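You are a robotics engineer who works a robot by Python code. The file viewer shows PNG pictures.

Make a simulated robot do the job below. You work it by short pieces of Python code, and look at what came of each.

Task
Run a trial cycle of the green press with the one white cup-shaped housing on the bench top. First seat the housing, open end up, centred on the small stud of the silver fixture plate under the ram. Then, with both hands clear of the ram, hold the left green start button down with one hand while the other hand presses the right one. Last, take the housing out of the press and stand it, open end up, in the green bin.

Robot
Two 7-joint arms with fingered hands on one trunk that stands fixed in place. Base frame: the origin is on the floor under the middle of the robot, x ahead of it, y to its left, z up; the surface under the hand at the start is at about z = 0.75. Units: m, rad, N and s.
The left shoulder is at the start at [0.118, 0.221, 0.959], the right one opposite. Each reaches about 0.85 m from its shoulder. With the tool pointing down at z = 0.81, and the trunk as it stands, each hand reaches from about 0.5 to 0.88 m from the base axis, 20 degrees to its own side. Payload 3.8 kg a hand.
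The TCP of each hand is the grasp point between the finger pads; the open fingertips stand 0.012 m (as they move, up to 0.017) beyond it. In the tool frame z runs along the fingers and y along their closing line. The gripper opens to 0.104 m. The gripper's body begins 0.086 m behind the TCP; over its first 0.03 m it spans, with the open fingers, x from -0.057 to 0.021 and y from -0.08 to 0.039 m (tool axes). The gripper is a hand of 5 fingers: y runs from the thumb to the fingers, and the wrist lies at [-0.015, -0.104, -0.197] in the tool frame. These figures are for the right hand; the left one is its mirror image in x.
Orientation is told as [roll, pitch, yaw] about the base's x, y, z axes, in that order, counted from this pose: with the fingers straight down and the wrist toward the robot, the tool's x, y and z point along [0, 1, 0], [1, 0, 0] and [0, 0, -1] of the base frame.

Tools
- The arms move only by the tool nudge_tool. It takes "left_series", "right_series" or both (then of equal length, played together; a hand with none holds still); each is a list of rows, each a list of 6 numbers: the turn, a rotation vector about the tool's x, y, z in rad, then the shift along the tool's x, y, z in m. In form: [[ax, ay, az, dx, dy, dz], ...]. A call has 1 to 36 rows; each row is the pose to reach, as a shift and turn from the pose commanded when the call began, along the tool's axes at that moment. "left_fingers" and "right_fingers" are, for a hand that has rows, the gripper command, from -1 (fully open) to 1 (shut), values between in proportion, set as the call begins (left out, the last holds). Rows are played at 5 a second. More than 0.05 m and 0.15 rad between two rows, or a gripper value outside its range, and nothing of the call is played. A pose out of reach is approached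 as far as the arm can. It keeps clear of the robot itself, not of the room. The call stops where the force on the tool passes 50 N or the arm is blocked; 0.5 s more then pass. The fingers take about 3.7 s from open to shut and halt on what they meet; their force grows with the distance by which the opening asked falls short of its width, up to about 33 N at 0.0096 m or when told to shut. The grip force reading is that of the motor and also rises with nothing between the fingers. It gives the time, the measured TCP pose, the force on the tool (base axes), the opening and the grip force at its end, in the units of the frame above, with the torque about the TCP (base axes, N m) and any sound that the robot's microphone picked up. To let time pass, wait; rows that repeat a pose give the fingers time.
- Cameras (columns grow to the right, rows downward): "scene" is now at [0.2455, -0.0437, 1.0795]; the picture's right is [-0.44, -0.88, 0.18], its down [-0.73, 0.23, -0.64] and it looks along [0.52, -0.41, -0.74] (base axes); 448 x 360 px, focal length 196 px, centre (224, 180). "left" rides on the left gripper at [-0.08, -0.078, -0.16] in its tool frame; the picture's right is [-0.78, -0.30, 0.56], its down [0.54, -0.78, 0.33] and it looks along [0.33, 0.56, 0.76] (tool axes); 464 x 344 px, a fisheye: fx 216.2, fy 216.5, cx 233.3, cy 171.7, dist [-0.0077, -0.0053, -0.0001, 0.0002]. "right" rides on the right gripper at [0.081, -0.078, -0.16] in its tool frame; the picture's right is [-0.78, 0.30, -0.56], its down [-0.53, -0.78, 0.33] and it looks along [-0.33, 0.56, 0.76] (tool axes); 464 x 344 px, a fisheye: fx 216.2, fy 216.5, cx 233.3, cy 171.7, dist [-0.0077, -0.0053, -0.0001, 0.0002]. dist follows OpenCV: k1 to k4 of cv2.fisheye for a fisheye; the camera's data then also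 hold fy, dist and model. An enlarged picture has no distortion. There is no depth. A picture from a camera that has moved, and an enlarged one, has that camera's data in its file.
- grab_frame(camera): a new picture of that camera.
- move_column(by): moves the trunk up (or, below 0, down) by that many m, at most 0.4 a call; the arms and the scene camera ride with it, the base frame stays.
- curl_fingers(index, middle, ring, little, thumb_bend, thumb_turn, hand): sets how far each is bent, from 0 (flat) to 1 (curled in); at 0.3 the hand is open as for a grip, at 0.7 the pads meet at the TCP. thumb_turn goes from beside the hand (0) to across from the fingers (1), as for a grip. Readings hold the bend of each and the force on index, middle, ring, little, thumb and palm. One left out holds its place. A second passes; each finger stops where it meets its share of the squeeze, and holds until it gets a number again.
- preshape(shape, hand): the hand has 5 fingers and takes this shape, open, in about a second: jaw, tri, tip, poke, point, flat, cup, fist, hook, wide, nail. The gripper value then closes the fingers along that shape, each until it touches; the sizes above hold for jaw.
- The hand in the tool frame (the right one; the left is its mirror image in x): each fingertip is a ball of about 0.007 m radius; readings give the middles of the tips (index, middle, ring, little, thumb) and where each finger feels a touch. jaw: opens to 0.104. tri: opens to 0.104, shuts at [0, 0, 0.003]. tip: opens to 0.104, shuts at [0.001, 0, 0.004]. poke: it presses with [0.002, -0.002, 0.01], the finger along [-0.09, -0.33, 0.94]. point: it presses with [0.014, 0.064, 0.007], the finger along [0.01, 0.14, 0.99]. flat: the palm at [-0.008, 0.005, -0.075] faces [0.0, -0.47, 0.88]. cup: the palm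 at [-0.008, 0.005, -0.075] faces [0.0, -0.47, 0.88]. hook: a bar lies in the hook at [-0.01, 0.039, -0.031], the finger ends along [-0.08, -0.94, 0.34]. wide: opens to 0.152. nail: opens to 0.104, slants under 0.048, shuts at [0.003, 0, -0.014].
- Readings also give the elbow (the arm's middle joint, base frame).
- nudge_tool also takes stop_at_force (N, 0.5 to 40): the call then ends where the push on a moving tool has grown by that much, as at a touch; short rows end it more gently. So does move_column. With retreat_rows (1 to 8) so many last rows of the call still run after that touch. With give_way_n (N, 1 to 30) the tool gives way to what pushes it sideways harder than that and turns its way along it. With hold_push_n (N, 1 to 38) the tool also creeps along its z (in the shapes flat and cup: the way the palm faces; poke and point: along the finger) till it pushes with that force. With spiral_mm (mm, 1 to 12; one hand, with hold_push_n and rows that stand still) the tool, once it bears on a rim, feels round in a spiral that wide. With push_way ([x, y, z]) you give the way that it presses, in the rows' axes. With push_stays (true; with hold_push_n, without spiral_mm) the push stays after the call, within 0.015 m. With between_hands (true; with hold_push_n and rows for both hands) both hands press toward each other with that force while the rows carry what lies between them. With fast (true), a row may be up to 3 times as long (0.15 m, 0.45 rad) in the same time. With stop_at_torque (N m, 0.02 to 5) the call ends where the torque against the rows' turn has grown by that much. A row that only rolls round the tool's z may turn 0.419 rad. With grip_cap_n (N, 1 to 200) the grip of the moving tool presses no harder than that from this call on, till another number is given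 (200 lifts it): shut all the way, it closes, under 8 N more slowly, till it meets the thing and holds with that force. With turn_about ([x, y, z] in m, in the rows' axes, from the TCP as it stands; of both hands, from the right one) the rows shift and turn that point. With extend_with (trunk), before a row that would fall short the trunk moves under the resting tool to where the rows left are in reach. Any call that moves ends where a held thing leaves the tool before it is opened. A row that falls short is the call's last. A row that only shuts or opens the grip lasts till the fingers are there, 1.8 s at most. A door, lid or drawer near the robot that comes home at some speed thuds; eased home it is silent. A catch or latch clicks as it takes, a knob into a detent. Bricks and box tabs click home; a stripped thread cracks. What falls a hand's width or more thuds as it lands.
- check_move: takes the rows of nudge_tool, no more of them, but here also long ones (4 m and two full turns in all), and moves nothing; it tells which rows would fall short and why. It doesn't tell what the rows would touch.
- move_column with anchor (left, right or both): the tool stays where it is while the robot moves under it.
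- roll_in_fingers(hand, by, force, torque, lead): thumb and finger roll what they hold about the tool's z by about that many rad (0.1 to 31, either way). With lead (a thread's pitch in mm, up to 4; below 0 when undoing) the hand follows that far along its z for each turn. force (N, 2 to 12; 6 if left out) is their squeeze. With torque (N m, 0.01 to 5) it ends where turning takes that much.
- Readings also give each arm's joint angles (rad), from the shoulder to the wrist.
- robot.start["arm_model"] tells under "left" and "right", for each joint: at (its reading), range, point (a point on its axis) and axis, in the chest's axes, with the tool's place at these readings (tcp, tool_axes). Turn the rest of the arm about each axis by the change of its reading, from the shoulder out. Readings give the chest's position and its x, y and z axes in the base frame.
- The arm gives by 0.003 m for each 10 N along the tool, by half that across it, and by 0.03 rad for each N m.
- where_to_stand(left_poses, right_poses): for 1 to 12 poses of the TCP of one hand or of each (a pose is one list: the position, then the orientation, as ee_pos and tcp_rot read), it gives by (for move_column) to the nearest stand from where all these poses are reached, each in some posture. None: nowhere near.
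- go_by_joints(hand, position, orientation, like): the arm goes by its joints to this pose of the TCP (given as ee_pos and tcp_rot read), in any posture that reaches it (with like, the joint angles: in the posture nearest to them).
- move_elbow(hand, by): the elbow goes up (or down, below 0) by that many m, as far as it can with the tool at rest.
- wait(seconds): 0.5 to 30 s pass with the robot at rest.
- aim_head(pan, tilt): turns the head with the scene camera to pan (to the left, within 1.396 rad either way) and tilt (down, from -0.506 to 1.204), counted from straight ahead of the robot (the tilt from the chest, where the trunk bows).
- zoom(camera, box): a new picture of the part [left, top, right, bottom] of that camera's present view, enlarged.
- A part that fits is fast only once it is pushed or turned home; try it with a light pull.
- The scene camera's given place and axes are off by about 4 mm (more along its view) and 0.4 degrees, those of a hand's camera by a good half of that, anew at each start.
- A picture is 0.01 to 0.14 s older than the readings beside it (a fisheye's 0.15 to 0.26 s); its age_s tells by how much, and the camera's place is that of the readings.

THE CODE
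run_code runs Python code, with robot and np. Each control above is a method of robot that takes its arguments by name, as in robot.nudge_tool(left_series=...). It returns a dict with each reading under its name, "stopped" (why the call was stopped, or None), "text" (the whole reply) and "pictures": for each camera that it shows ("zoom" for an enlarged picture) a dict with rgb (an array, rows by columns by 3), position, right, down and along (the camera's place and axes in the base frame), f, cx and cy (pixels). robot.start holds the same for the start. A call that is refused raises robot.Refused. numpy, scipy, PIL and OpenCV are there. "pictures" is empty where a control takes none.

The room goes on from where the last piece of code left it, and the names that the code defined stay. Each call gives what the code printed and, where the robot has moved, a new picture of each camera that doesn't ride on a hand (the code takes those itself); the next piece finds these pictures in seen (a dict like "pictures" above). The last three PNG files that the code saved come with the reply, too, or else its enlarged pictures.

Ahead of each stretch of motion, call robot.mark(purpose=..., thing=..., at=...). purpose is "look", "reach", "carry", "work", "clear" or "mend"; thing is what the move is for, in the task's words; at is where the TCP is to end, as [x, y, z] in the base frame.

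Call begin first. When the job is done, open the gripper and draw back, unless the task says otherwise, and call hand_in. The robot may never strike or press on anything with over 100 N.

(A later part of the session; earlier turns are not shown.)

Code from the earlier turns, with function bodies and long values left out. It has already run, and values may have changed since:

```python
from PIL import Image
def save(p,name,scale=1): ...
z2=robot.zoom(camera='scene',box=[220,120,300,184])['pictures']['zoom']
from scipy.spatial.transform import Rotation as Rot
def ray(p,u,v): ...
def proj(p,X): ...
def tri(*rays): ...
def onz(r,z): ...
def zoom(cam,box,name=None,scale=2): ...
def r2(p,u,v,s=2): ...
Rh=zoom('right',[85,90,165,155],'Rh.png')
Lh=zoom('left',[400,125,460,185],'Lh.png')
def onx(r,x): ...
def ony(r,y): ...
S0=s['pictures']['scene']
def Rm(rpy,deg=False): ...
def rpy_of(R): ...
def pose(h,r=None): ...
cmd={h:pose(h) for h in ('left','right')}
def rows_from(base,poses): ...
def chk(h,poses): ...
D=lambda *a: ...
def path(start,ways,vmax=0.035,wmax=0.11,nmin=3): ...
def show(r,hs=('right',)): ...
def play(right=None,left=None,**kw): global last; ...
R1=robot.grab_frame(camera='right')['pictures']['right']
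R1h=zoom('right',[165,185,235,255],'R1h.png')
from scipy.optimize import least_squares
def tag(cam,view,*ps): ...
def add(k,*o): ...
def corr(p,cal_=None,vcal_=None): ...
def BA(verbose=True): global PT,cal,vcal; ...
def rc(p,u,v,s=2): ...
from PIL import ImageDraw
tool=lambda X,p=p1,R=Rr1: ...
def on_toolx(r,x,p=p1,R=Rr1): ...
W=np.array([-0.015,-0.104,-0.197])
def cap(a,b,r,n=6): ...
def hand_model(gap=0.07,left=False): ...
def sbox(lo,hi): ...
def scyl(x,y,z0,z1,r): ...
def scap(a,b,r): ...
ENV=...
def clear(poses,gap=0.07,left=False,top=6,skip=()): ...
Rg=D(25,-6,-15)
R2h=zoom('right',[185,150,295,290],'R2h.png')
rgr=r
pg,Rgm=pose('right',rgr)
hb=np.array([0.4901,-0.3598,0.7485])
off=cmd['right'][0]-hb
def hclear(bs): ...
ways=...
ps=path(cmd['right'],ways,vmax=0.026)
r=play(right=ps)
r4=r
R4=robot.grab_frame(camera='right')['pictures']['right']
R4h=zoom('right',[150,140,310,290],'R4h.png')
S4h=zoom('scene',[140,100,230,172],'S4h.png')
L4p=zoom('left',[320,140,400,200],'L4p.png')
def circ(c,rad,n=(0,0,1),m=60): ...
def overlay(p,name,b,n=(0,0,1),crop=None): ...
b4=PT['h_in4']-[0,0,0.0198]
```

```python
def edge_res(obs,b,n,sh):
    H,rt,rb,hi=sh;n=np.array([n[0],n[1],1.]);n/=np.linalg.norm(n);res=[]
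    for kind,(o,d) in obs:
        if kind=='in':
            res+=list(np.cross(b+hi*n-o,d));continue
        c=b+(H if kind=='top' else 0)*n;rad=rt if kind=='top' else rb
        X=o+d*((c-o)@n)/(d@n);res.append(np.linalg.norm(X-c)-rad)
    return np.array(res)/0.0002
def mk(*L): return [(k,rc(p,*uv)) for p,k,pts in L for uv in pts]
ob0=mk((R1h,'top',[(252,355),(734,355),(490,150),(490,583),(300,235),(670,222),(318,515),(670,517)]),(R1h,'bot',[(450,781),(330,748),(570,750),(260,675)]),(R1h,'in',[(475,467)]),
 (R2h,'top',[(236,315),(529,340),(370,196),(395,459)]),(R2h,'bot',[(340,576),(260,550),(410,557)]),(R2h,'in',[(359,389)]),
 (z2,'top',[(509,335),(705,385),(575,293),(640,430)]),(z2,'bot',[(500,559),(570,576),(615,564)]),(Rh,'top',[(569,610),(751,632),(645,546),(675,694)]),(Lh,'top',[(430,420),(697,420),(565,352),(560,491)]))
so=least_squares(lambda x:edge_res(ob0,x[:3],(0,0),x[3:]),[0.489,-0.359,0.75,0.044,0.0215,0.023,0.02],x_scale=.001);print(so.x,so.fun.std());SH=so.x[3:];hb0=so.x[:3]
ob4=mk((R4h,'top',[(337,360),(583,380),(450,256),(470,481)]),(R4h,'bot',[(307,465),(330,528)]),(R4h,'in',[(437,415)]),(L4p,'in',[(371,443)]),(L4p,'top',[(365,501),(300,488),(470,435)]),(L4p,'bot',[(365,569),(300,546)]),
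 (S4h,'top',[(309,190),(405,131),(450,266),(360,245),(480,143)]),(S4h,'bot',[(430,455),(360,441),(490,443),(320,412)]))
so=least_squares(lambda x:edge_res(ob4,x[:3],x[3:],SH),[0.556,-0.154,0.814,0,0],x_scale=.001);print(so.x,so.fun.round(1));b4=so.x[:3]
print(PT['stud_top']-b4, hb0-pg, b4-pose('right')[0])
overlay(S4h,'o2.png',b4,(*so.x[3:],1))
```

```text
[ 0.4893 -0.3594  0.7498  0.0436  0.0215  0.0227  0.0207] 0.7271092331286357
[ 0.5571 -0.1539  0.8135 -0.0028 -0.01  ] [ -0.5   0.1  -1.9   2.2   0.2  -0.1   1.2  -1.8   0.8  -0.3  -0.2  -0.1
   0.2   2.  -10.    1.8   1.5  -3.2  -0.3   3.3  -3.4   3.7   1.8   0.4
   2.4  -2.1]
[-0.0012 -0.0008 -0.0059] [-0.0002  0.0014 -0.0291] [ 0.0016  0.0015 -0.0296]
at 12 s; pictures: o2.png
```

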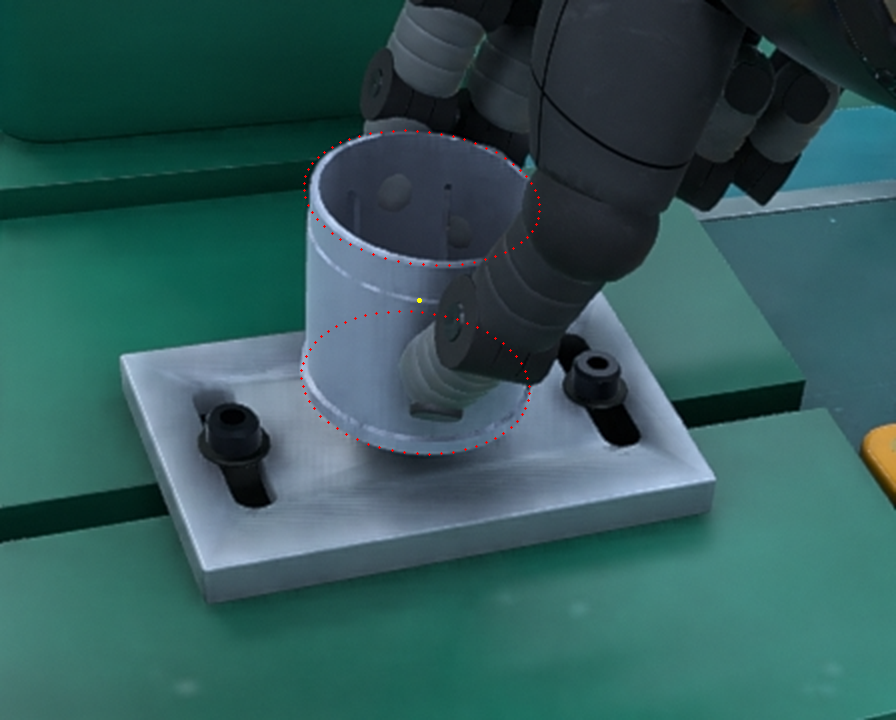

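```python
p0,R=cmd['right'];dxy=np.array([-0.0008,-0.0008,0])
ps=[(p0+dxy+[0,0,-d],R) for d in(0.002,0.0045,0.007,0.009,0.011,0.0125,0.0135,0.0145)]
robot.mark(purpose='carry',thing='white housing',at=(p0+dxy+[0,0,-0.0125]).tolist())
r=play(right=ps,stop_at_force=5);r5=r
print('sank',np.array(r['right_ee_pos'])-r4['right_ee_pos'])
R5h=zoom('right',[150,140,310,290],'R5h.png');tag('right','r5',R5h)
S5h=zoom('scene',[145,110,220,170],'S5h.png');tag('scene','s5',S5h)
overlay(S5h,'o2.png',[0.5559,-0.1548,0.8012])
```

```text
t 12.9 stopped stopped in row 5 (right hand): the held thing left the tool; the commanded pose is now the measured one
  right ee_pos [0.5543, -0.1568, 0.8325]
  right tcp_rot [0.437, -0.099, -0.261]
  right contact_force [0.2, 0.6, 0.2]
  right torque [-0.02, -0.02, 0.04]
  right finger_gap 0.0148
  right gripper_force 0.1
  right bend [0.69, 0.7, 1.0, 1.0, 0.65, 1.0]
  right finger forces [0.0, 0.1, 0.0, 0.1, 0.1, 0.1]
  right fingertips [[0.0074, 0.0114, 0.0039], [-0.009, 0.0099, 0.0018], [-0.0247, -0.006, -0.0617], [-0.036, -0.0065, -0.0663], [0.0007, -0.0055, -0.0002]]
  right joint angles [-0.703, 1.878, 1.222, 2.351, 1.018, -1.037, 1.665]
  right elbow [0.2262, -0.4908, 0.9974]
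  right joints allow a turn about the tool's z of [1.745, -0.698]
  stopped in row 5 (right hand) the held thing left the tool; the commanded pose is now the measured one
sank [-0.0012 -0.0014 -0.0106]
at 14 s; pictures: scene, R5h.png, S5h.png, o2.png
```

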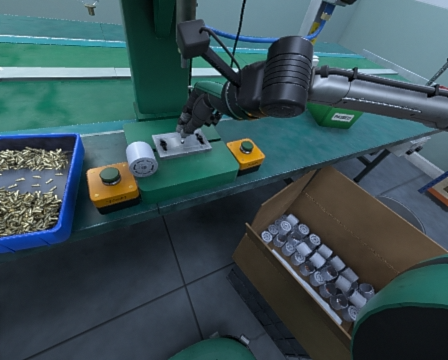

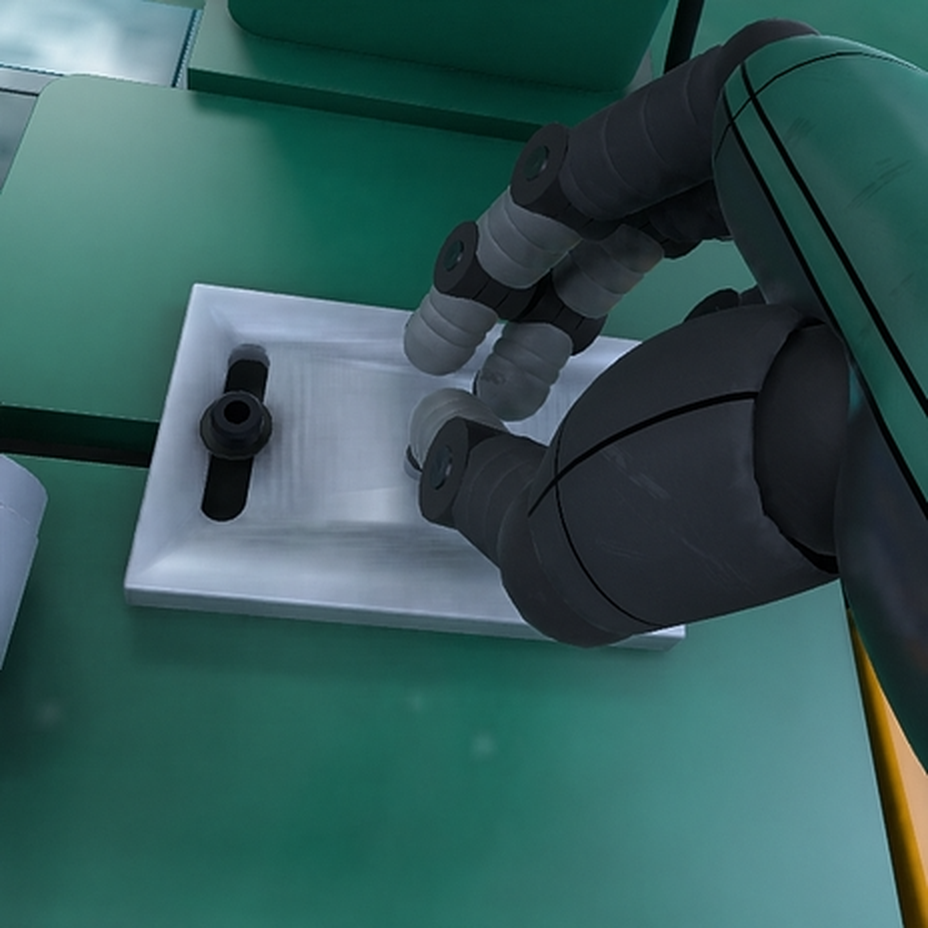

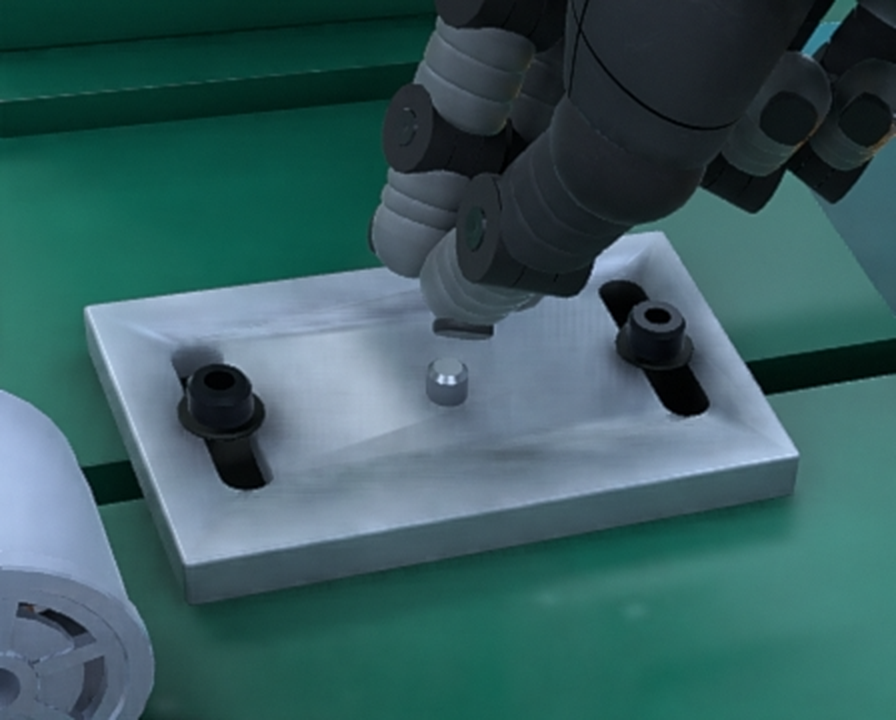

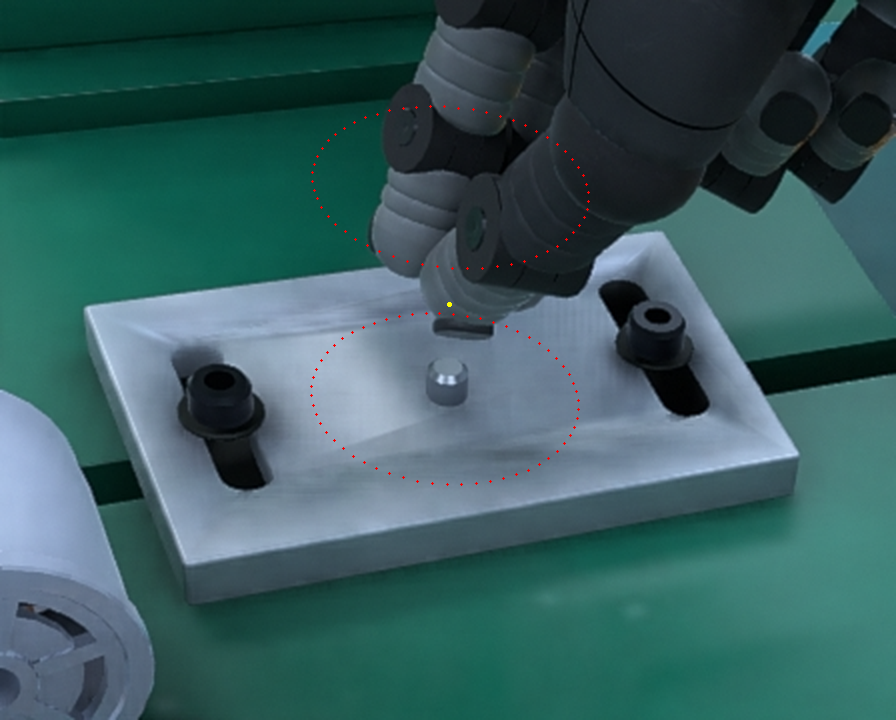

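```python
print(r5['text'])
S6=zoom('scene',[105,125,185,189],'S6.png');tag('scene','s6',S6)
L6=zoom('left',[300,165,370,235],'L6.png');tag('left','l6',L6)
R6=zoom('right',[80,180,190,290],'R6.png');tag('right','r6',R6)
```

```text
time: 12.9
left_ee_pos: [0.4977, -0.0072, 1.0789]
left_tcp_rot: [0.001, 0.001, 0.001]
left_contact_force: [-0.2, 0.2, 0.1]
left_torque: [-0.03, 0.0, 0.0]
left_finger_gap: 0.1038
left_gripper_force: 0.1
left_shape: jaw
left_bend: [0.3, 0.3, 0.3, 0.3, 0.3, 0.97]
left_finger forces: [0.0, 0.0, 0.0, 0.1, 0.0, 0.0]
left_fingertips: [[-0.0058, 0.0588, 0.0027], [0.0111, 0.0592, 0.0039], [0.028, 0.0595, 0.0], [0.0431, 0.0567, -0.0183], [0.0001, -0.059, 0.0019]]
left_joint angles: [2.414, 0.288, -1.065, 1.611, 1.377, -2.018, 1.23]
left_elbow: [0.3704, 0.2818, 1.0914]
right_ee_pos: [0.5543, -0.1568, 0.8325]
right_tcp_rot: [0.437, -0.099, -0.261]
right_contact_force: [0.2, 0.6, 0.2]
right_torque: [-0.02, -0.02, 0.04]
right_finger_gap: 0.0148
right_gripper_force: 0.1
right_shape: tri
right_bend: [0.69, 0.7, 1.0, 1.0, 0.65, 1.0]
right_finger forces: [0.0, 0.1, 0.0, 0.1, 0.1, 0.1]
right_fingertips: [[0.0074, 0.0114, 0.0039], [-0.009, 0.0099, 0.0018], [-0.0247, -0.006, -0.0617], [-0.036, -0.0065, -0.0663], [0.0007, -0.0055, -0.0002]]
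right_joint angles: [-0.703, 1.878, 1.222, 2.351, 1.018, -1.037, 1.665]
right_elbow: [0.2262, -0.4908, 0.9974]
right joints allow a turn about the tool's z of: [1.745, -0.698]
trunk travel left (down, up): [-0.064, 0.392]
chest position: [0.084, -0.0014, 0.9707]
chest axes: [[0.9211, 0.0, -0.3892], [0.0, 1.0, 0.0001], [0.3892, -0.0001, 0.9211]]
head pan, tilt: [-0.494, 0.508]
stopped in row 5 (right hand): the held thing left the tool; the commanded pose is now the measured one
at 14 s; pictures: S6.png, L6.png, R6.png
```

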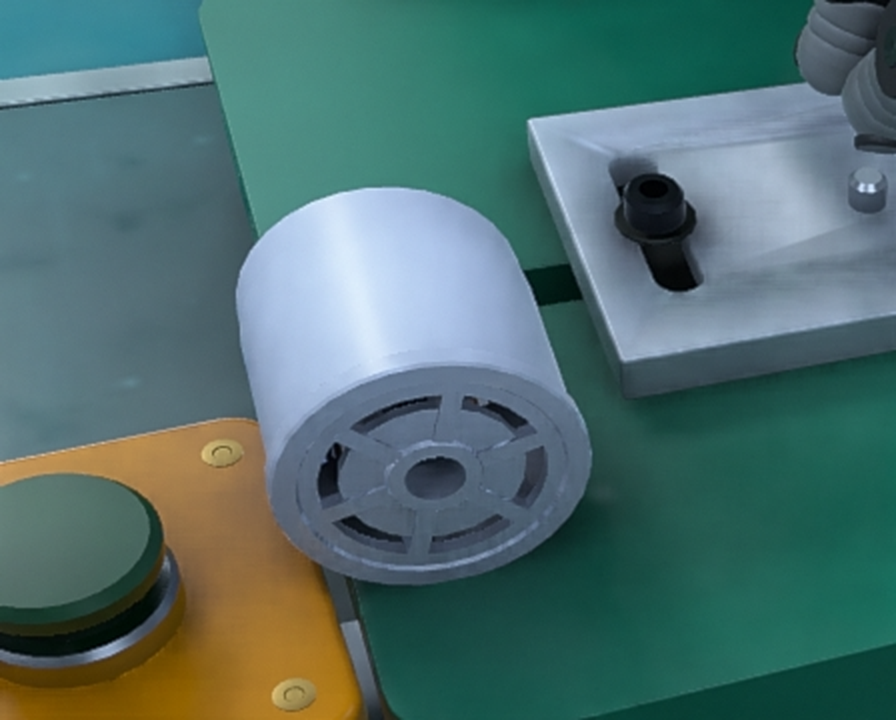

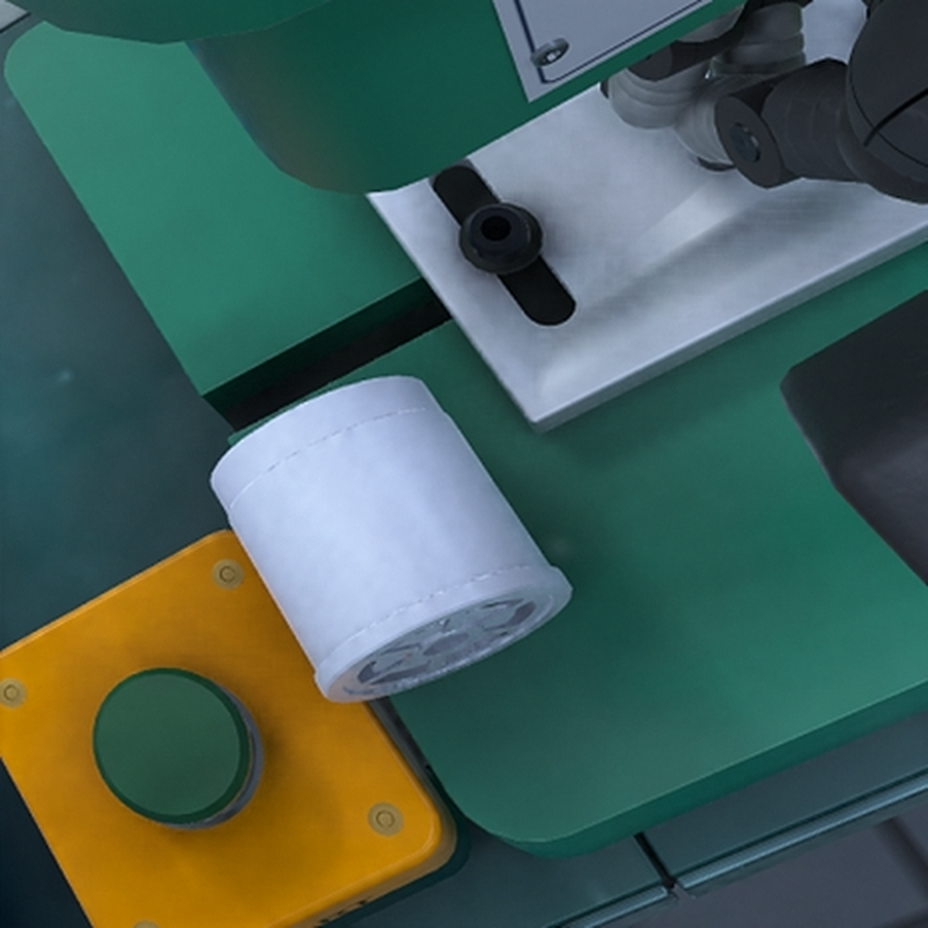

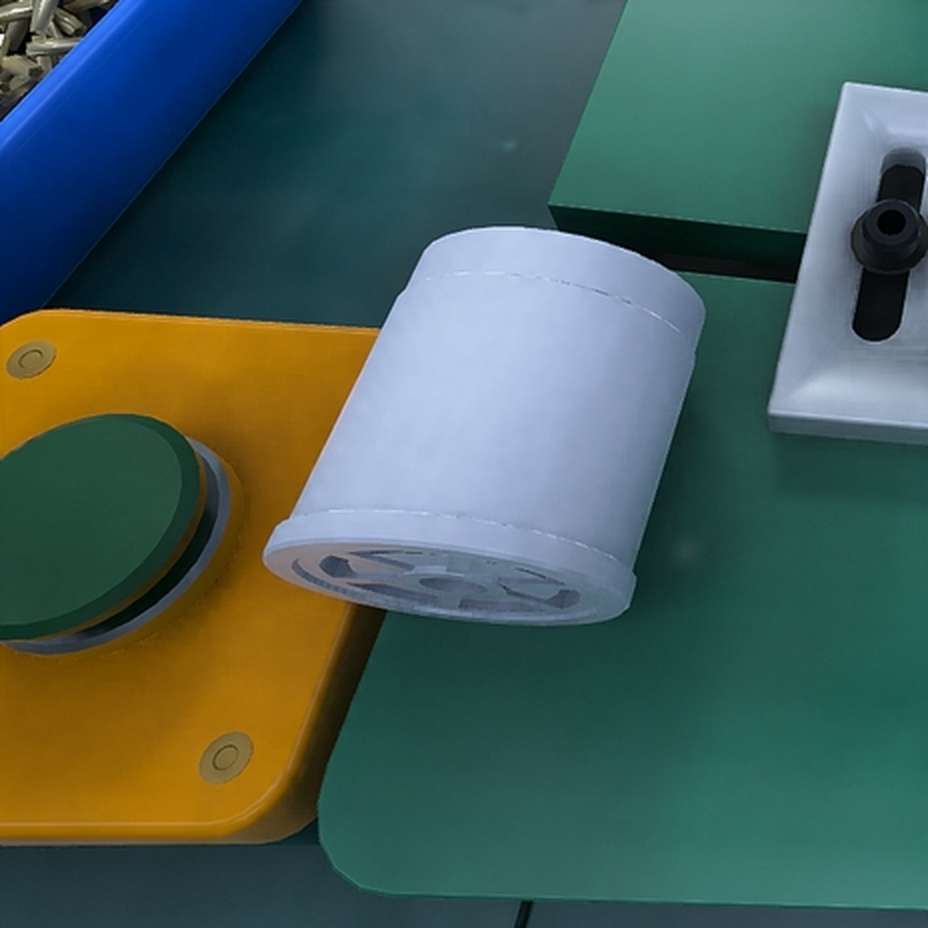

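```python
add('plate_FL',(S6,622,362),(L6,534,423),(R6,768,413));add('plate_BL',(S6,527,120),(R6,845,82));add('boltL',(S6,654,188),(L6,495,229),(R6,893,220));add('stud_top',(S6,868,177))
add('scrL_FR',(S6,293,694),(L6,385,819),(R6,226,757));add('scrL_BR',(S6,222,453),(L6,227,574));add('scrL_BL',(L6,11,693),(R6,31,359));add('btnL',(L6,169,744))
add('hole6',(S6,436,478),(L6,449,642),(R6,449,587))
BA()
def edge_res2(obs,b,n,sh):
    H,rt,rb,hi=sh;n=np.array(n,float);n/=np.linalg.norm(n);res=[]
    for kind,(o,d) in obs:
        if kind=='in':res+=list(np.cross(b+hi*n-o,d));continue
        if kind=='hole':res+=list(np.cross(b-o,d));continue
        if kind=='side':
            m=np.cross(d,n);res.append(abs((b-o)@m)/np.linalg.norm(m)-0.0219);continue
        C=circ(b+(H if kind=='top' else 0)*n,rt if kind=='top' else rb,n,1500)
        res.append(np.linalg.norm(np.cross(C-o,d),axis=1).min())
    return np.array(res)/0.0002
ob6=mk((S6,'hole',[(436,478)]),(L6,'hole',[(449,642)]),(R6,'hole',[(449,587)]),(S6,'top',[(385,187),(280,219),(480,222)]),(L6,'top',[(300,403),(380,376),(225,455)]),(R6,'top',[(510,226),(620,247),(690,290)]),
 (S6,'bot',[(430,584),(591,470),(300,548)]),(L6,'bot',[(460,675),(555,615)]),(R6,'bot',[(540,626),(400,612)]),(L6,'side',[(270,593),(500,492)]),(R6,'side',[(345,405),(665,460)]),(S6,'side',[(252,400),(545,335)]))
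so=least_squares(lambda x:edge_res2(ob6,x[:3],(1,*x[3:]),SH),[*PT['hole6'],0,0],x_scale=.001,diff_step=1e-4);print(so.x,so.fun.round(1))
b6=so.x[:3];u6=np.r_[1,so.x[3:]];u6/=np.linalg.norm(u6)
L6f=robot.grab_frame(camera='left')['pictures']['left'];tag('left','l6',L6f);save(L6f,'L6f.png',2)
R6f=robot.grab_frame(camera='right')['pictures']['right'];tag('right','r6',R6f);save(R6f,'R6f.png',2)
print('btn radius',[np.linalg.norm(onz(rc(L6,*uv),0.809)[:2]-PT['btnL'][:2]) for uv in[(93,744),(168,667),(250,748)]],[np.linalg.norm(onz(rc(L6,*uv),0.8)[:2]-PT['btnL'][:2]) for uv in[(263,750)]])
```

```text
rms 0.49291098066611305 max 2.2679368973351597
scene [ 0.0024 -0.0007  0.0033 -0.0004 -0.0064  0.0005]
left [-0.0011  0.     -0.0024  0.0026  0.0007  0.0021]
right [ 0.0017 -0.0022 -0.0023 -0.005   0.0011  0.0025]
stud_top [ 0.5559 -0.1549  0.808 ] [0.0015 0.0011 0.0015]
plate_FL [ 0.5266 -0.1024  0.8016] [0.0015 0.0011 0.0015]
plate_FR [ 0.5265 -0.2096  0.8014] [0.0015 0.0011 0.0015]
plate_BR [ 0.5927 -0.2096  0.8016] [0.0016 0.0011 0.0015]
plate_BL [ 0.5929 -0.1024  0.8016] [0.0015 0.0011 0.0015]
boltL [ 0.5597 -0.117   0.8096] [0.0015 0.0011 0.0015]
boltR [ 0.5593 -0.1949  0.8097] [0.0015 0.0011 0.0015]
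btnR [ 0.5074 -0.286   0.8108] [0.0016 0.0011 0.0016]
scrR_FL [ 0.4804 -0.2624  0.7953] [0.0015 0.0011 0.0015]
scrR_FR [ 0.4828 -0.3122  0.7953] [0.0015 0.0011 0.0015]
scrR_BL [ 0.5322 -0.2599  0.7954] [0.0015 0.0011 0.0015]
housing_top [ 0.4883 -0.3589  0.7948] [0.0016 0.0012 0.0017]
btnL [ 0.5019 -0.0156  0.8111] [0.0016 0.0012 0.0019]
scrL_FL [0.4753 0.0088 0.7953] [0.0015 0.0012 0.0015]
scrL_FR [ 0.4769 -0.0412  0.7953] [0.0015 0.0011 0.0015]
scrL_BL [0.5271 0.0104 0.7953] [0.0015 0.0012 0.0015]
scrL_BR [ 0.5287 -0.0395  0.7953] [0.0015 0.0011 0.0015]
scrR_BR [ 0.5346 -0.3097  0.7953] [0.0015 0.0011 0.0015]
housing_in [ 0.4891 -0.3593  0.7713] [0.0015 0.0011 0.0016]
slotR [ 0.5528 -0.2506  0.7919] [0.0015 0.0011 0.0015]
slotL [ 0.5536 -0.0532  0.792 ] [0.0015 0.0011 0.0015]
label_TR [ 0.5519 -0.7316  0.8057] [0.0017 0.0019 0.0018]
label_BR [ 0.5531 -0.7323  0.7819] [0.0017 0.002  0.0019]
label_BL [ 0.5783 -0.6674  0.7815] [0.0017 0.0017 0.0018]
label_TL [ 0.5769 -0.667   0.8056] [0.0026 0.0037 0.0025]
h_in4 [ 0.5563 -0.1538  0.8369] [0.002  0.0012 0.0035]
hole6 [ 0.4959 -0.0679  0.8148] [0.0015 0.0011 0.0015]
[ 0.4959 -0.0681  0.8146  0.0042 -0.0501] [ 1.5 -0.3  1.4 -2.6 -1.  -0.5  1.9 -0.4  0.2  1.4  1.7  3.   0.7  0.2
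  1.4  0.1  0.6  1.7  1.1  0.6  0.3  2.5  1.   0.9  2.7 -1.5  1.7 -1.6
  1.7  1.2 -0.2]
btn radius [np.float64(0.014796476777876745), np.float64(0.01455603366927075), np.float64(0.014021331104138819)] [np.float64(0.0145114836654767)]
at 14 s; pictures: L6f.png, R6f.png
```

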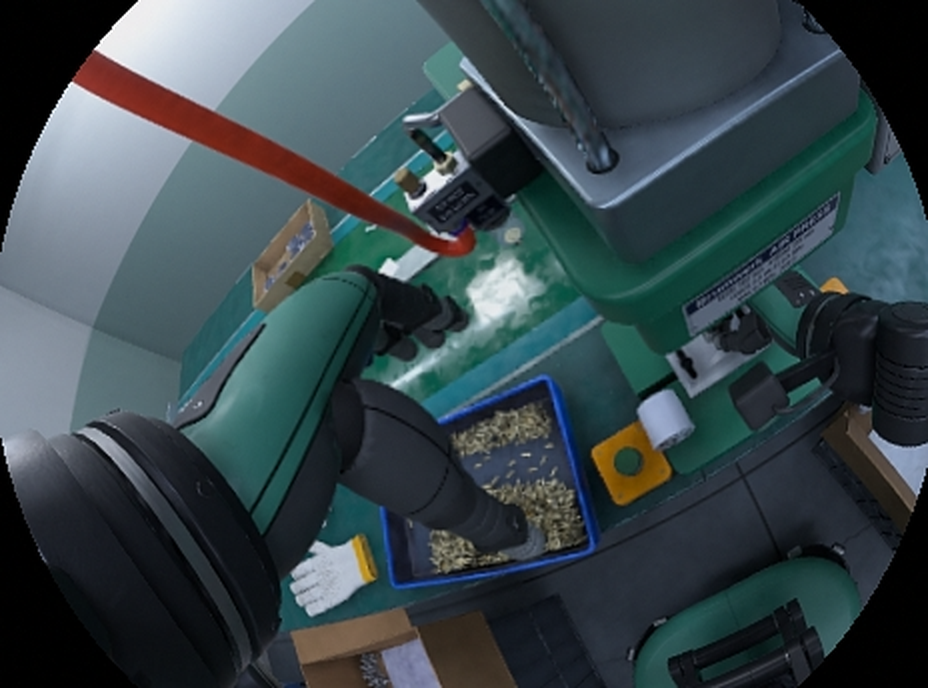

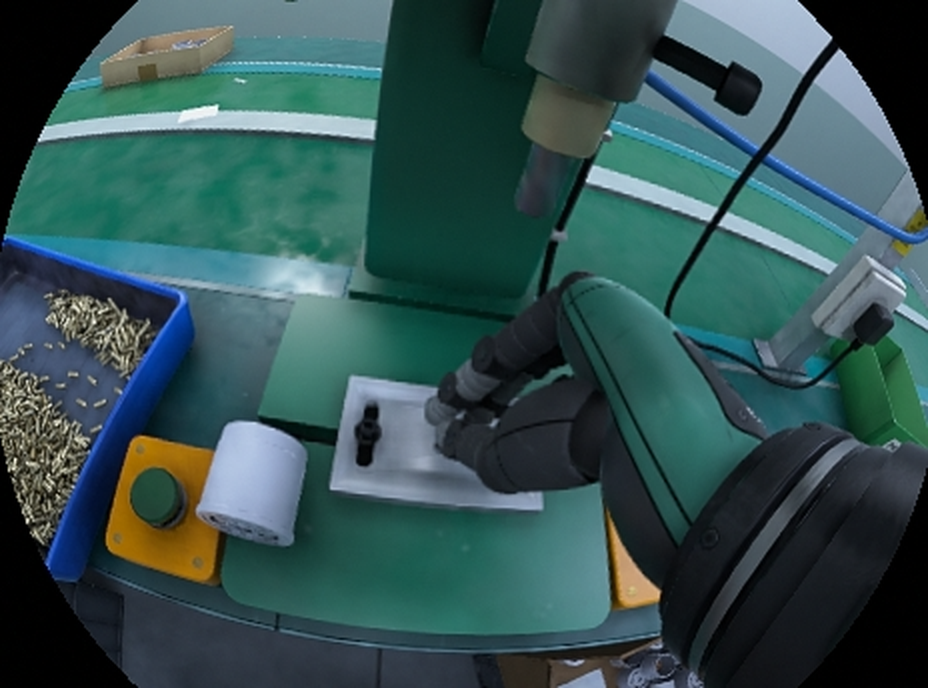

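```python
for uv in[(480,85),(540,165),(515,195)]:print('on side',ony(rc(L6f,*uv),-0.098))
for x in (0.53,0.55,0.57):
    print(x,[onx(rc(L6f,*uv),x) for uv in[(412,205),(445,238),(465,250),(490,228),(408,120),(400,175),(250,140),(85,70)]])
for uv in[(550,378),(597,548),(390,585)]:print('tray',onz(rc(L6f,*uv),0.79))
print('tray corner',tri(rc(L6f,550,378),rc(R6f,185,292),rc(S0,200,342,2.5)))
ENV.update({'bench':sbox((0.452,-2,0.7),(1.5,2,0.7505)),'base':sbox((0.465,-0.251,0.7),(0.66,-0.053,0.792)),'plate':sbox((0.5265,-0.2096,0.7),(0.593,-0.1024,0.8016)),
'boltR':scyl(0.5593,-0.1949,0.79,0.8097,0.006),'boltL':scyl(0.5597,-0.117,0.79,0.8097,0.006),
'boxR':sbox((0.473,-0.321,0.7),(0.544,-0.252,0.7953)),'boxL':sbox((0.467,-0.049,0.7),(0.538,0.02,0.7953)),'btnR':scyl(0.5074,-0.286,0.79,0.811,0.0147),'btnL':scyl(0.5019,-0.0156,0.79,0.811,0.0147)})
def Rpick(beta,theta,sgn=-1):
    b=np.radians(beta);R=np.array([[np.cos(b),0,-np.sin(b)],[0,-1,0],[-np.sin(b),0,-np.cos(b)]]).T
    return Rot.from_euler('x',theta,degrees=True).as_matrix()@R
u6=np.array([1,0.003,-0.035]);u6/=np.linalg.norm(u6)
Ru=Rot.from_rotvec(np.cross([1,0,0],u6)).as_matrix()
stud=np.array([0.5559,-0.1549,0.8016])
def Rstand(beta,psi): return D(90-beta,0,psi)
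for beta in(15,25):
  for theta in(0,6):
    R=Ru@Rpick(beta,theta);gp=b6+0.024*u6-0.0025*R[:,2]
    print(beta,theta,gp,'wrist',gp+R@(W*[-1,1,1]));clear([(gp,R),(gp+[0,0,0.05],R)],gap=0.056,left=True,top=7)
    for psi in(-60,-90,-120):
        R2_=Rstand(beta,psi);print(psi,end=' ')
        r=robot.check_move(left_series=rows_from(cmd['left'],[(gp+[0,0.02,0.07],R),(gp,R),(gp+[0,0,0.05],R),(stud+[-0.04,0.04,0.07],R2_),(stud+[0,0,0.025],R2_)]));print(r['text'].split('left fingertips')[0])
```

```text
on side [ 0.6082 -0.098   1.1442]
on side [ 0.6173 -0.098   1.0736]
on side [ 0.2419 -0.098   1.3964]
0.53 [array([ 0.53  , -0.0536,  1.1663]), array([ 0.53  , -0.0522,  1.1467]), array([ 0.53  , -0.0536,  1.1364]), array([ 0.53  , -0.0659,  1.1376]), array([ 0.53  , -0.072 ,  1.1898]), array([ 0.53  , -0.0584,  1.1776]), array([ 0.53  , -0.0398,  1.2192]), array([ 0.53  , -0.0312,  1.2723])]
0.55 [array([ 0.55  , -0.0476,  1.1528]), array([ 0.55  , -0.0459,  1.1298]), array([ 0.55  , -0.0476,  1.1176]), array([ 0.55  , -0.0621,  1.119 ]), array([ 0.55  , -0.0693,  1.1805]), array([ 0.55  , -0.0533,  1.1662]), array([ 0.55  , -0.0313,  1.2152]), array([ 0.55  , -0.0213,  1.2777])]
0.57 [array([ 0.57  , -0.0416,  1.1394]), array([ 0.57  , -0.0397,  1.1129]), array([ 0.57  , -0.0416,  1.0988]), array([ 0.57  , -0.0583,  1.1004]), array([ 0.57  , -0.0665,  1.1713]), array([ 0.57  , -0.0482,  1.1547]), array([ 0.57  , -0.0229,  1.2112]), array([ 0.57  , -0.0113,  1.2832])]
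tray [0.6384 0.0263 0.79  ]
tray [0.4365 0.0556 0.79  ]
tray [0.4847 0.3495 0.79  ]
tray corner (array([0.6364, 0.0257, 0.7967]), [0.0016, 0.0027, 0.0016])
15 0 [ 0.5206 -0.068   0.8162] wrist [0.5922 0.0362 1.0002]
[(('fingers', 'plate'), (0.0006, 0)), (('thumb', 'btnL'), (0.001, 0)), (('thumb', 'boxL'), (0.009, 0)), (('fingers', 'base'), (0.0102, 0)), (('fingers', 'boltL'), (0.0182, 0)), (('thumb', 'base'), (0.0206, 0)), (('curled', 'boltL'), (0.029, 0))]
-60 every row is in reach

-90 every row is in reach

-120 every row is in reach

15 6 [ 0.5206 -0.0683  0.8162] wrist [0.5926 0.0159 1.01  ]
[(('fingers', 'plate'), (-0.0031, 0)), (('thumb', 'btnL'), (0.0026, 0)), (('fingers', 'base'), (0.0065, 0)), (('thumb', 'boxL'), (0.0127, 0)), (('fingers', 'boltL'), (0.0159, 0)), (('thumb', 'base'), (0.0233, 0)), (('curled', 'boltL'), (0.0259, 0))]
-60 every row is in reach

-90 every row is in reach

-120 every row is in reach

25 0 [ 0.521 -0.068  0.816] wrist [0.6235 0.0363 0.9847]
[(('fingers', 'plate'), (-0.0008, 0)), (('thumb', 'btnL'), (0.001, 0)), (('fingers', 'base'), (0.0088, 0)), (('thumb', 'boxL'), (0.0091, 0)), (('fingers', 'boltL'), (0.0155, 0)), (('curled', 'plate'), (0.0204, 0)), (('thumb', 'base'), (0.0206, 0))]
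-60 every row is in reach

-90 every row is in reach

-120 every row is in reach

25 6 [ 0.521  -0.0682  0.816 ] wrist [0.6239 0.0175 0.9946]
[(('fingers', 'plate'), (-0.0045, 0)), (('thumb', 'btnL'), (0.0026, 0)), (('fingers', 'base'), (0.0051, 0)), (('thumb', 'boxL'), (0.0128, 0)), (('fingers', 'boltL'), (0.0135, 0)), (('curled', 'plate'), (0.0178, 0)), (('curled', 'boltL'), (0.0219, 0))]
-60 every row is in reach

-90 every row is in reach

-120 every row is in reach
at 14 s; pictures: scene
```

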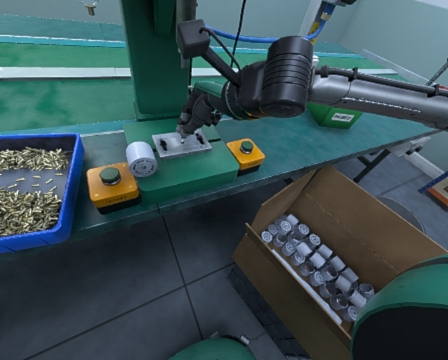

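```python
S7=zoom('scene',[55,0,135,64],'S7.png');tag('scene','s6',S7)
R7=zoom('right',[100,0,200,50],'R7.png');tag('right','r6',R7)
L7=zoom('left',[130,10,290,150],'L7.png');tag('left','l6',L7)
o,d=rc(S0,233,50,2.5)
for x in(0.5,0.6,0.7,0.8,0.9):
    X=onx((o,d),x);print(X,proj(corr(R6f),X)*2,proj(corr(L6f),X)*2,proj(corr(R1),X)*2)
```

```text
[ 0.5    -0.0485  1.0175] [[-82.616    3.9903]] [[594.7271 401.0496]] [[-88.6528  58.6335]]
[ 0.6    -0.049   0.9936] [[215.1049 -17.7193]] [[542.9356 289.7932]] [[24.9832 26.9694]]
[ 0.7    -0.0494  0.9698] [[312.2335   1.8908]] [[509.1553 223.0761]] [[110.5162  17.2959]]
[ 0.8    -0.0499  0.9459] [[354.9701  14.0499]] [[486.7491 181.015 ]] [[172.3192  16.5015]]
[ 0.9    -0.0503  0.9221] [[378.5184  21.6542]] [[471.1719 152.7323]] [[217.2819  18.8485]]
at 14 s; pictures: S7.png, R7.png, L7.png
```

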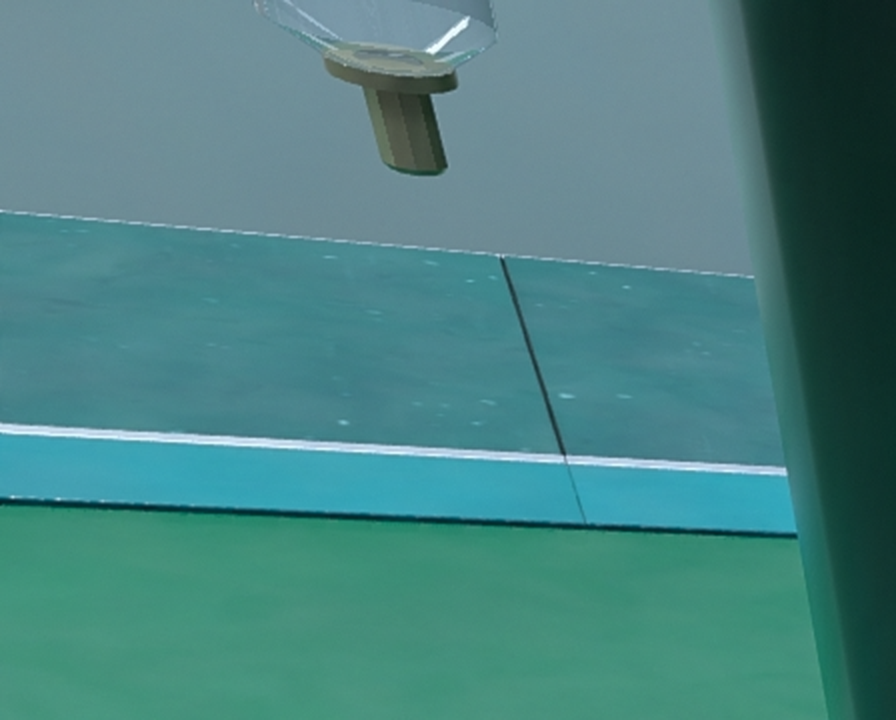

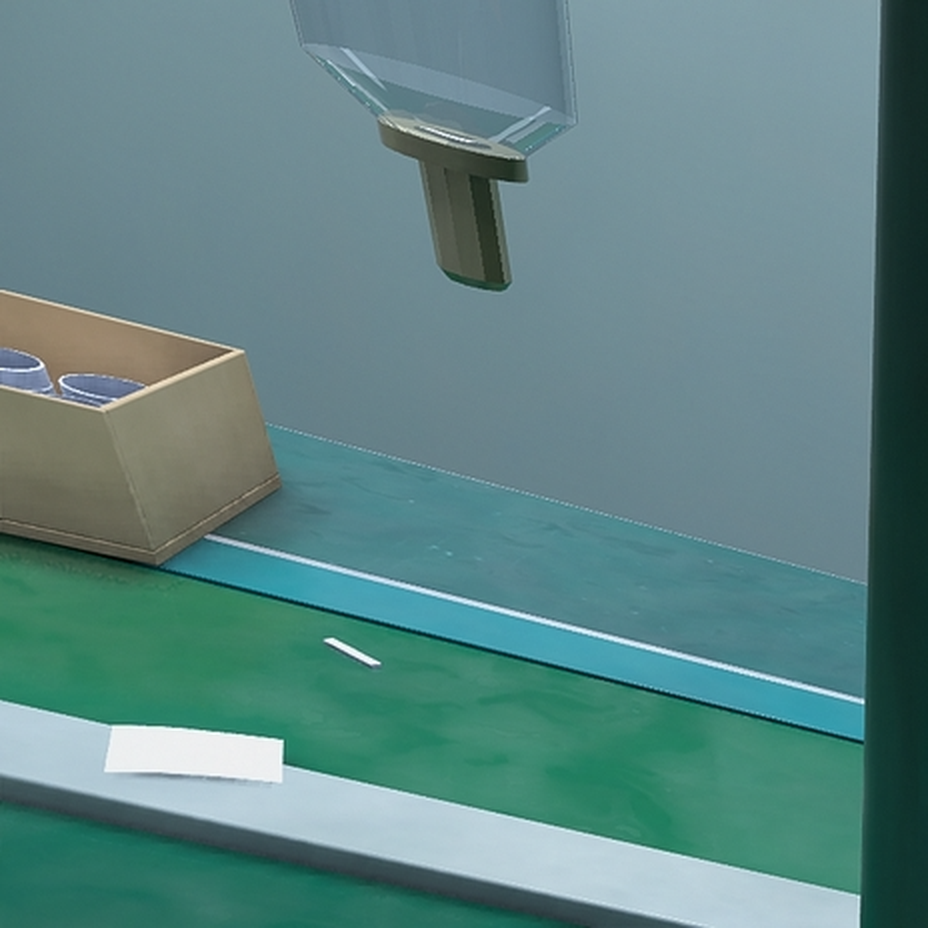

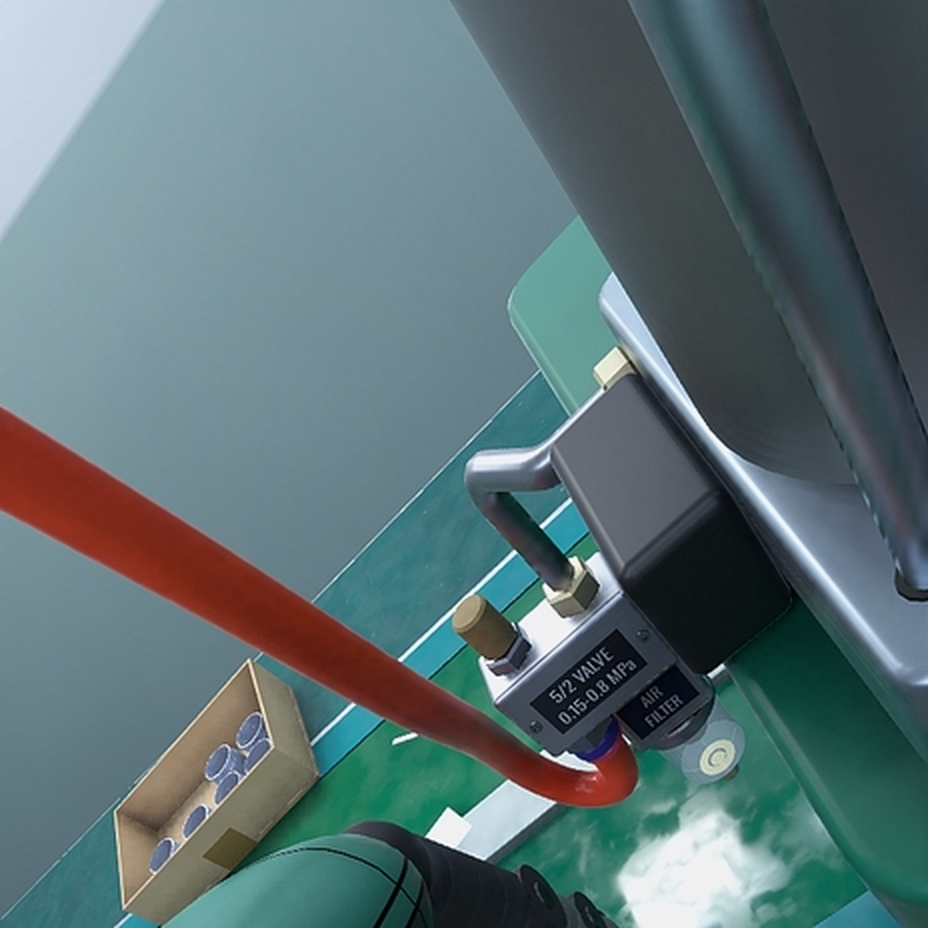

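```python
print('filter tip',tri(rc(S7,415,168),rc(R7,477,280)))
Rw=D(18,-14,-15);pw=np.array([0.497,-0.305,0.865])
ps=path(cmd['right'],[([0.535,-0.21,0.85],D(24,-9,-15)),(pw,Rw)],vmax=0.03)
clear(ps,gap=0.02);chk('right',ps)
robot.mark(purpose='mend',thing='white housing',at=pw.tolist())
r=play(right=ps,right_fingers=0.6)
robot.mark(purpose='look',thing='green press',at=pw.tolist())
r=robot.aim_head(pan=-0.3,tilt=0.05);last=r
S8=robot.grab_frame(camera='scene')['pictures']['scene'];tag('scene','s8',S8);save(S8,'S8.png',2.5)
```

```text
filter tip (array([ 0.6691, -0.0494,  0.9758]), [0.0002, 0.0002])
[(('fingers', 'boltR'), (0.0172, 0)), (('thumb', 'plate'), (0.0209, 0)), (('fingers', 'plate'), (0.0215, 0)), (('cam', 'head'), (0.0296, 0)), (('thumb', 'base'), (0.0305, 0)), (('palm', 'ram1'), (0.0308, 0))]
every row is in reach
right fingertips at the last pose, as now bent (base frame): [[0.502, -0.297, 0.865], [0.499, -0.313, 0.861], [0.468, -0.34, 0.912], [0.463, -0.352, 0.914], [0.492, -0.302, 0.861]]
t 16.4 stopped None
  right ee_pos [0.4975, -0.3042, 0.8659]
  right tcp_rot [0.315, -0.247, -0.259]
  right contact_force [-0.1, -0.9, -0.9]
  right torque [0.02, 0.01, 0.01]
  right finger_gap 0.0224
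  right gripper_force 0.0
  right bend [0.62, 0.63, 0.95, 0.96, 0.61, 1.0]
  right finger forces [0.1, 0.0, 0.1, 0.0, 0.0, 0.1]
  right fingertips [[0.0093, 0.0179, 0.0035], [-0.0089, 0.0174, 0.0034], [-0.0248, -0.0061, -0.0554], [-0.0363, -0.0086, -0.062], [0.0, -0.0185, 0.003]]
  right joint angles [-0.6, 1.269, 1.309, 2.494, 1.157, -1.098, 1.045]
  right elbow [0.0726, -0.5097, 0.9173]
  right joints allow a turn about the tool's z of [1.92, -3.84]
at 18 s; pictures: scene, S8.png
```

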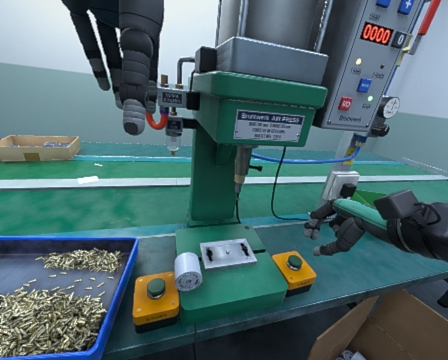

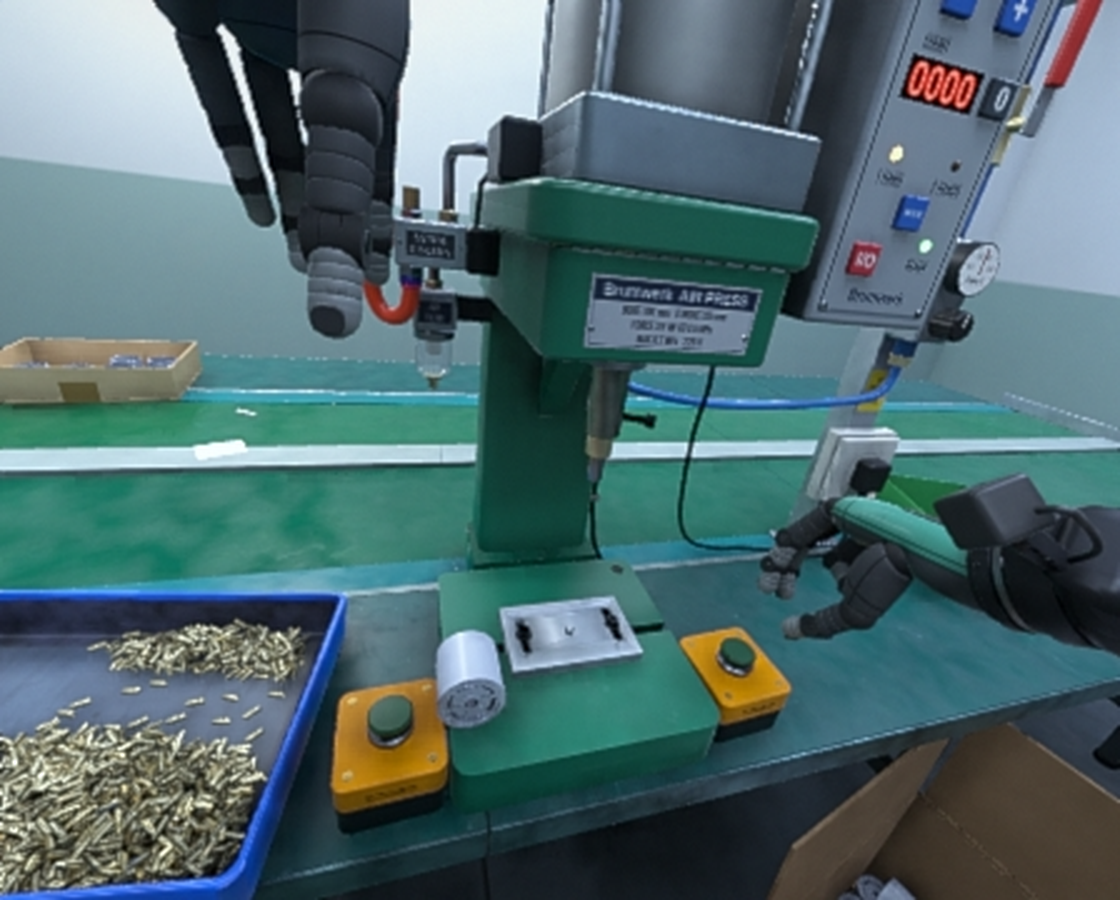

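```python
S8v=zoom('scene',[125,50,225,160],'S8v.png');S8c=zoom('scene',[320,0,440,135],'S8c.png');S8h=zoom('scene',[160,225,270,305],'S8h.png');tag('scene','s8',S8v,S8c,S8h)
print('silencer',tri(rc(S8,411,188,2.5),rc(L7,472,612)))
print('valve BL',tri(rc(S8,397,264,2.5),rc(L7,548,755)))
print('hose low',tri(rc(S8,394,315,2.5),rc(L7,595,790)))
print('hose side',tri(rc(S8,373,290,2.5),rc(L7,520,762)))
for uv in [(500,750),(400,700),(200,575),(0,460)]:
    o,d=rc(L7,*uv);print(uv,d,[onx((o,d),x) for x in(0.5,0.55,0.6)])
```

```text
silencer (array([ 0.6297, -0.0334,  1.1196]), [0.0006, 0.0006])
valve BL (array([ 0.6217, -0.0225,  1.0759]), [0.0012, 0.0012])
hose low (array([ 0.6364, -0.0192,  1.0409]), [0.0013, 0.0013])
hose side (array([ 0.6544, -0.0045,  1.0542]), [0.002, 0.002])
(500, 750) [ 0.7679  0.2777 -0.5772] [array([ 0.5   , -0.0574,  1.1798]), array([ 0.55  , -0.0393,  1.1423]), array([ 0.6   , -0.0212,  1.1047])]
(400, 700) [ 0.8133  0.3203 -0.4858] [array([ 0.5   , -0.0548,  1.1925]), array([ 0.55  , -0.0351,  1.1627]), array([ 0.6   , -0.0154,  1.1328])]
(200, 575) [ 0.8793  0.3704 -0.2993] [array([ 0.5   , -0.0525,  1.2137]), array([ 0.55  , -0.0314,  1.1967]), array([ 0.6   , -0.0104,  1.1797])]
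(0, 460) [ 0.9028  0.4053 -0.144 ] [array([ 0.5   , -0.0502,  1.2286]), array([ 0.55  , -0.0278,  1.2206]), array([ 0.6   , -0.0053,  1.2126])]
at 18 s; pictures: S8v.png, S8c.png, S8h.png
```

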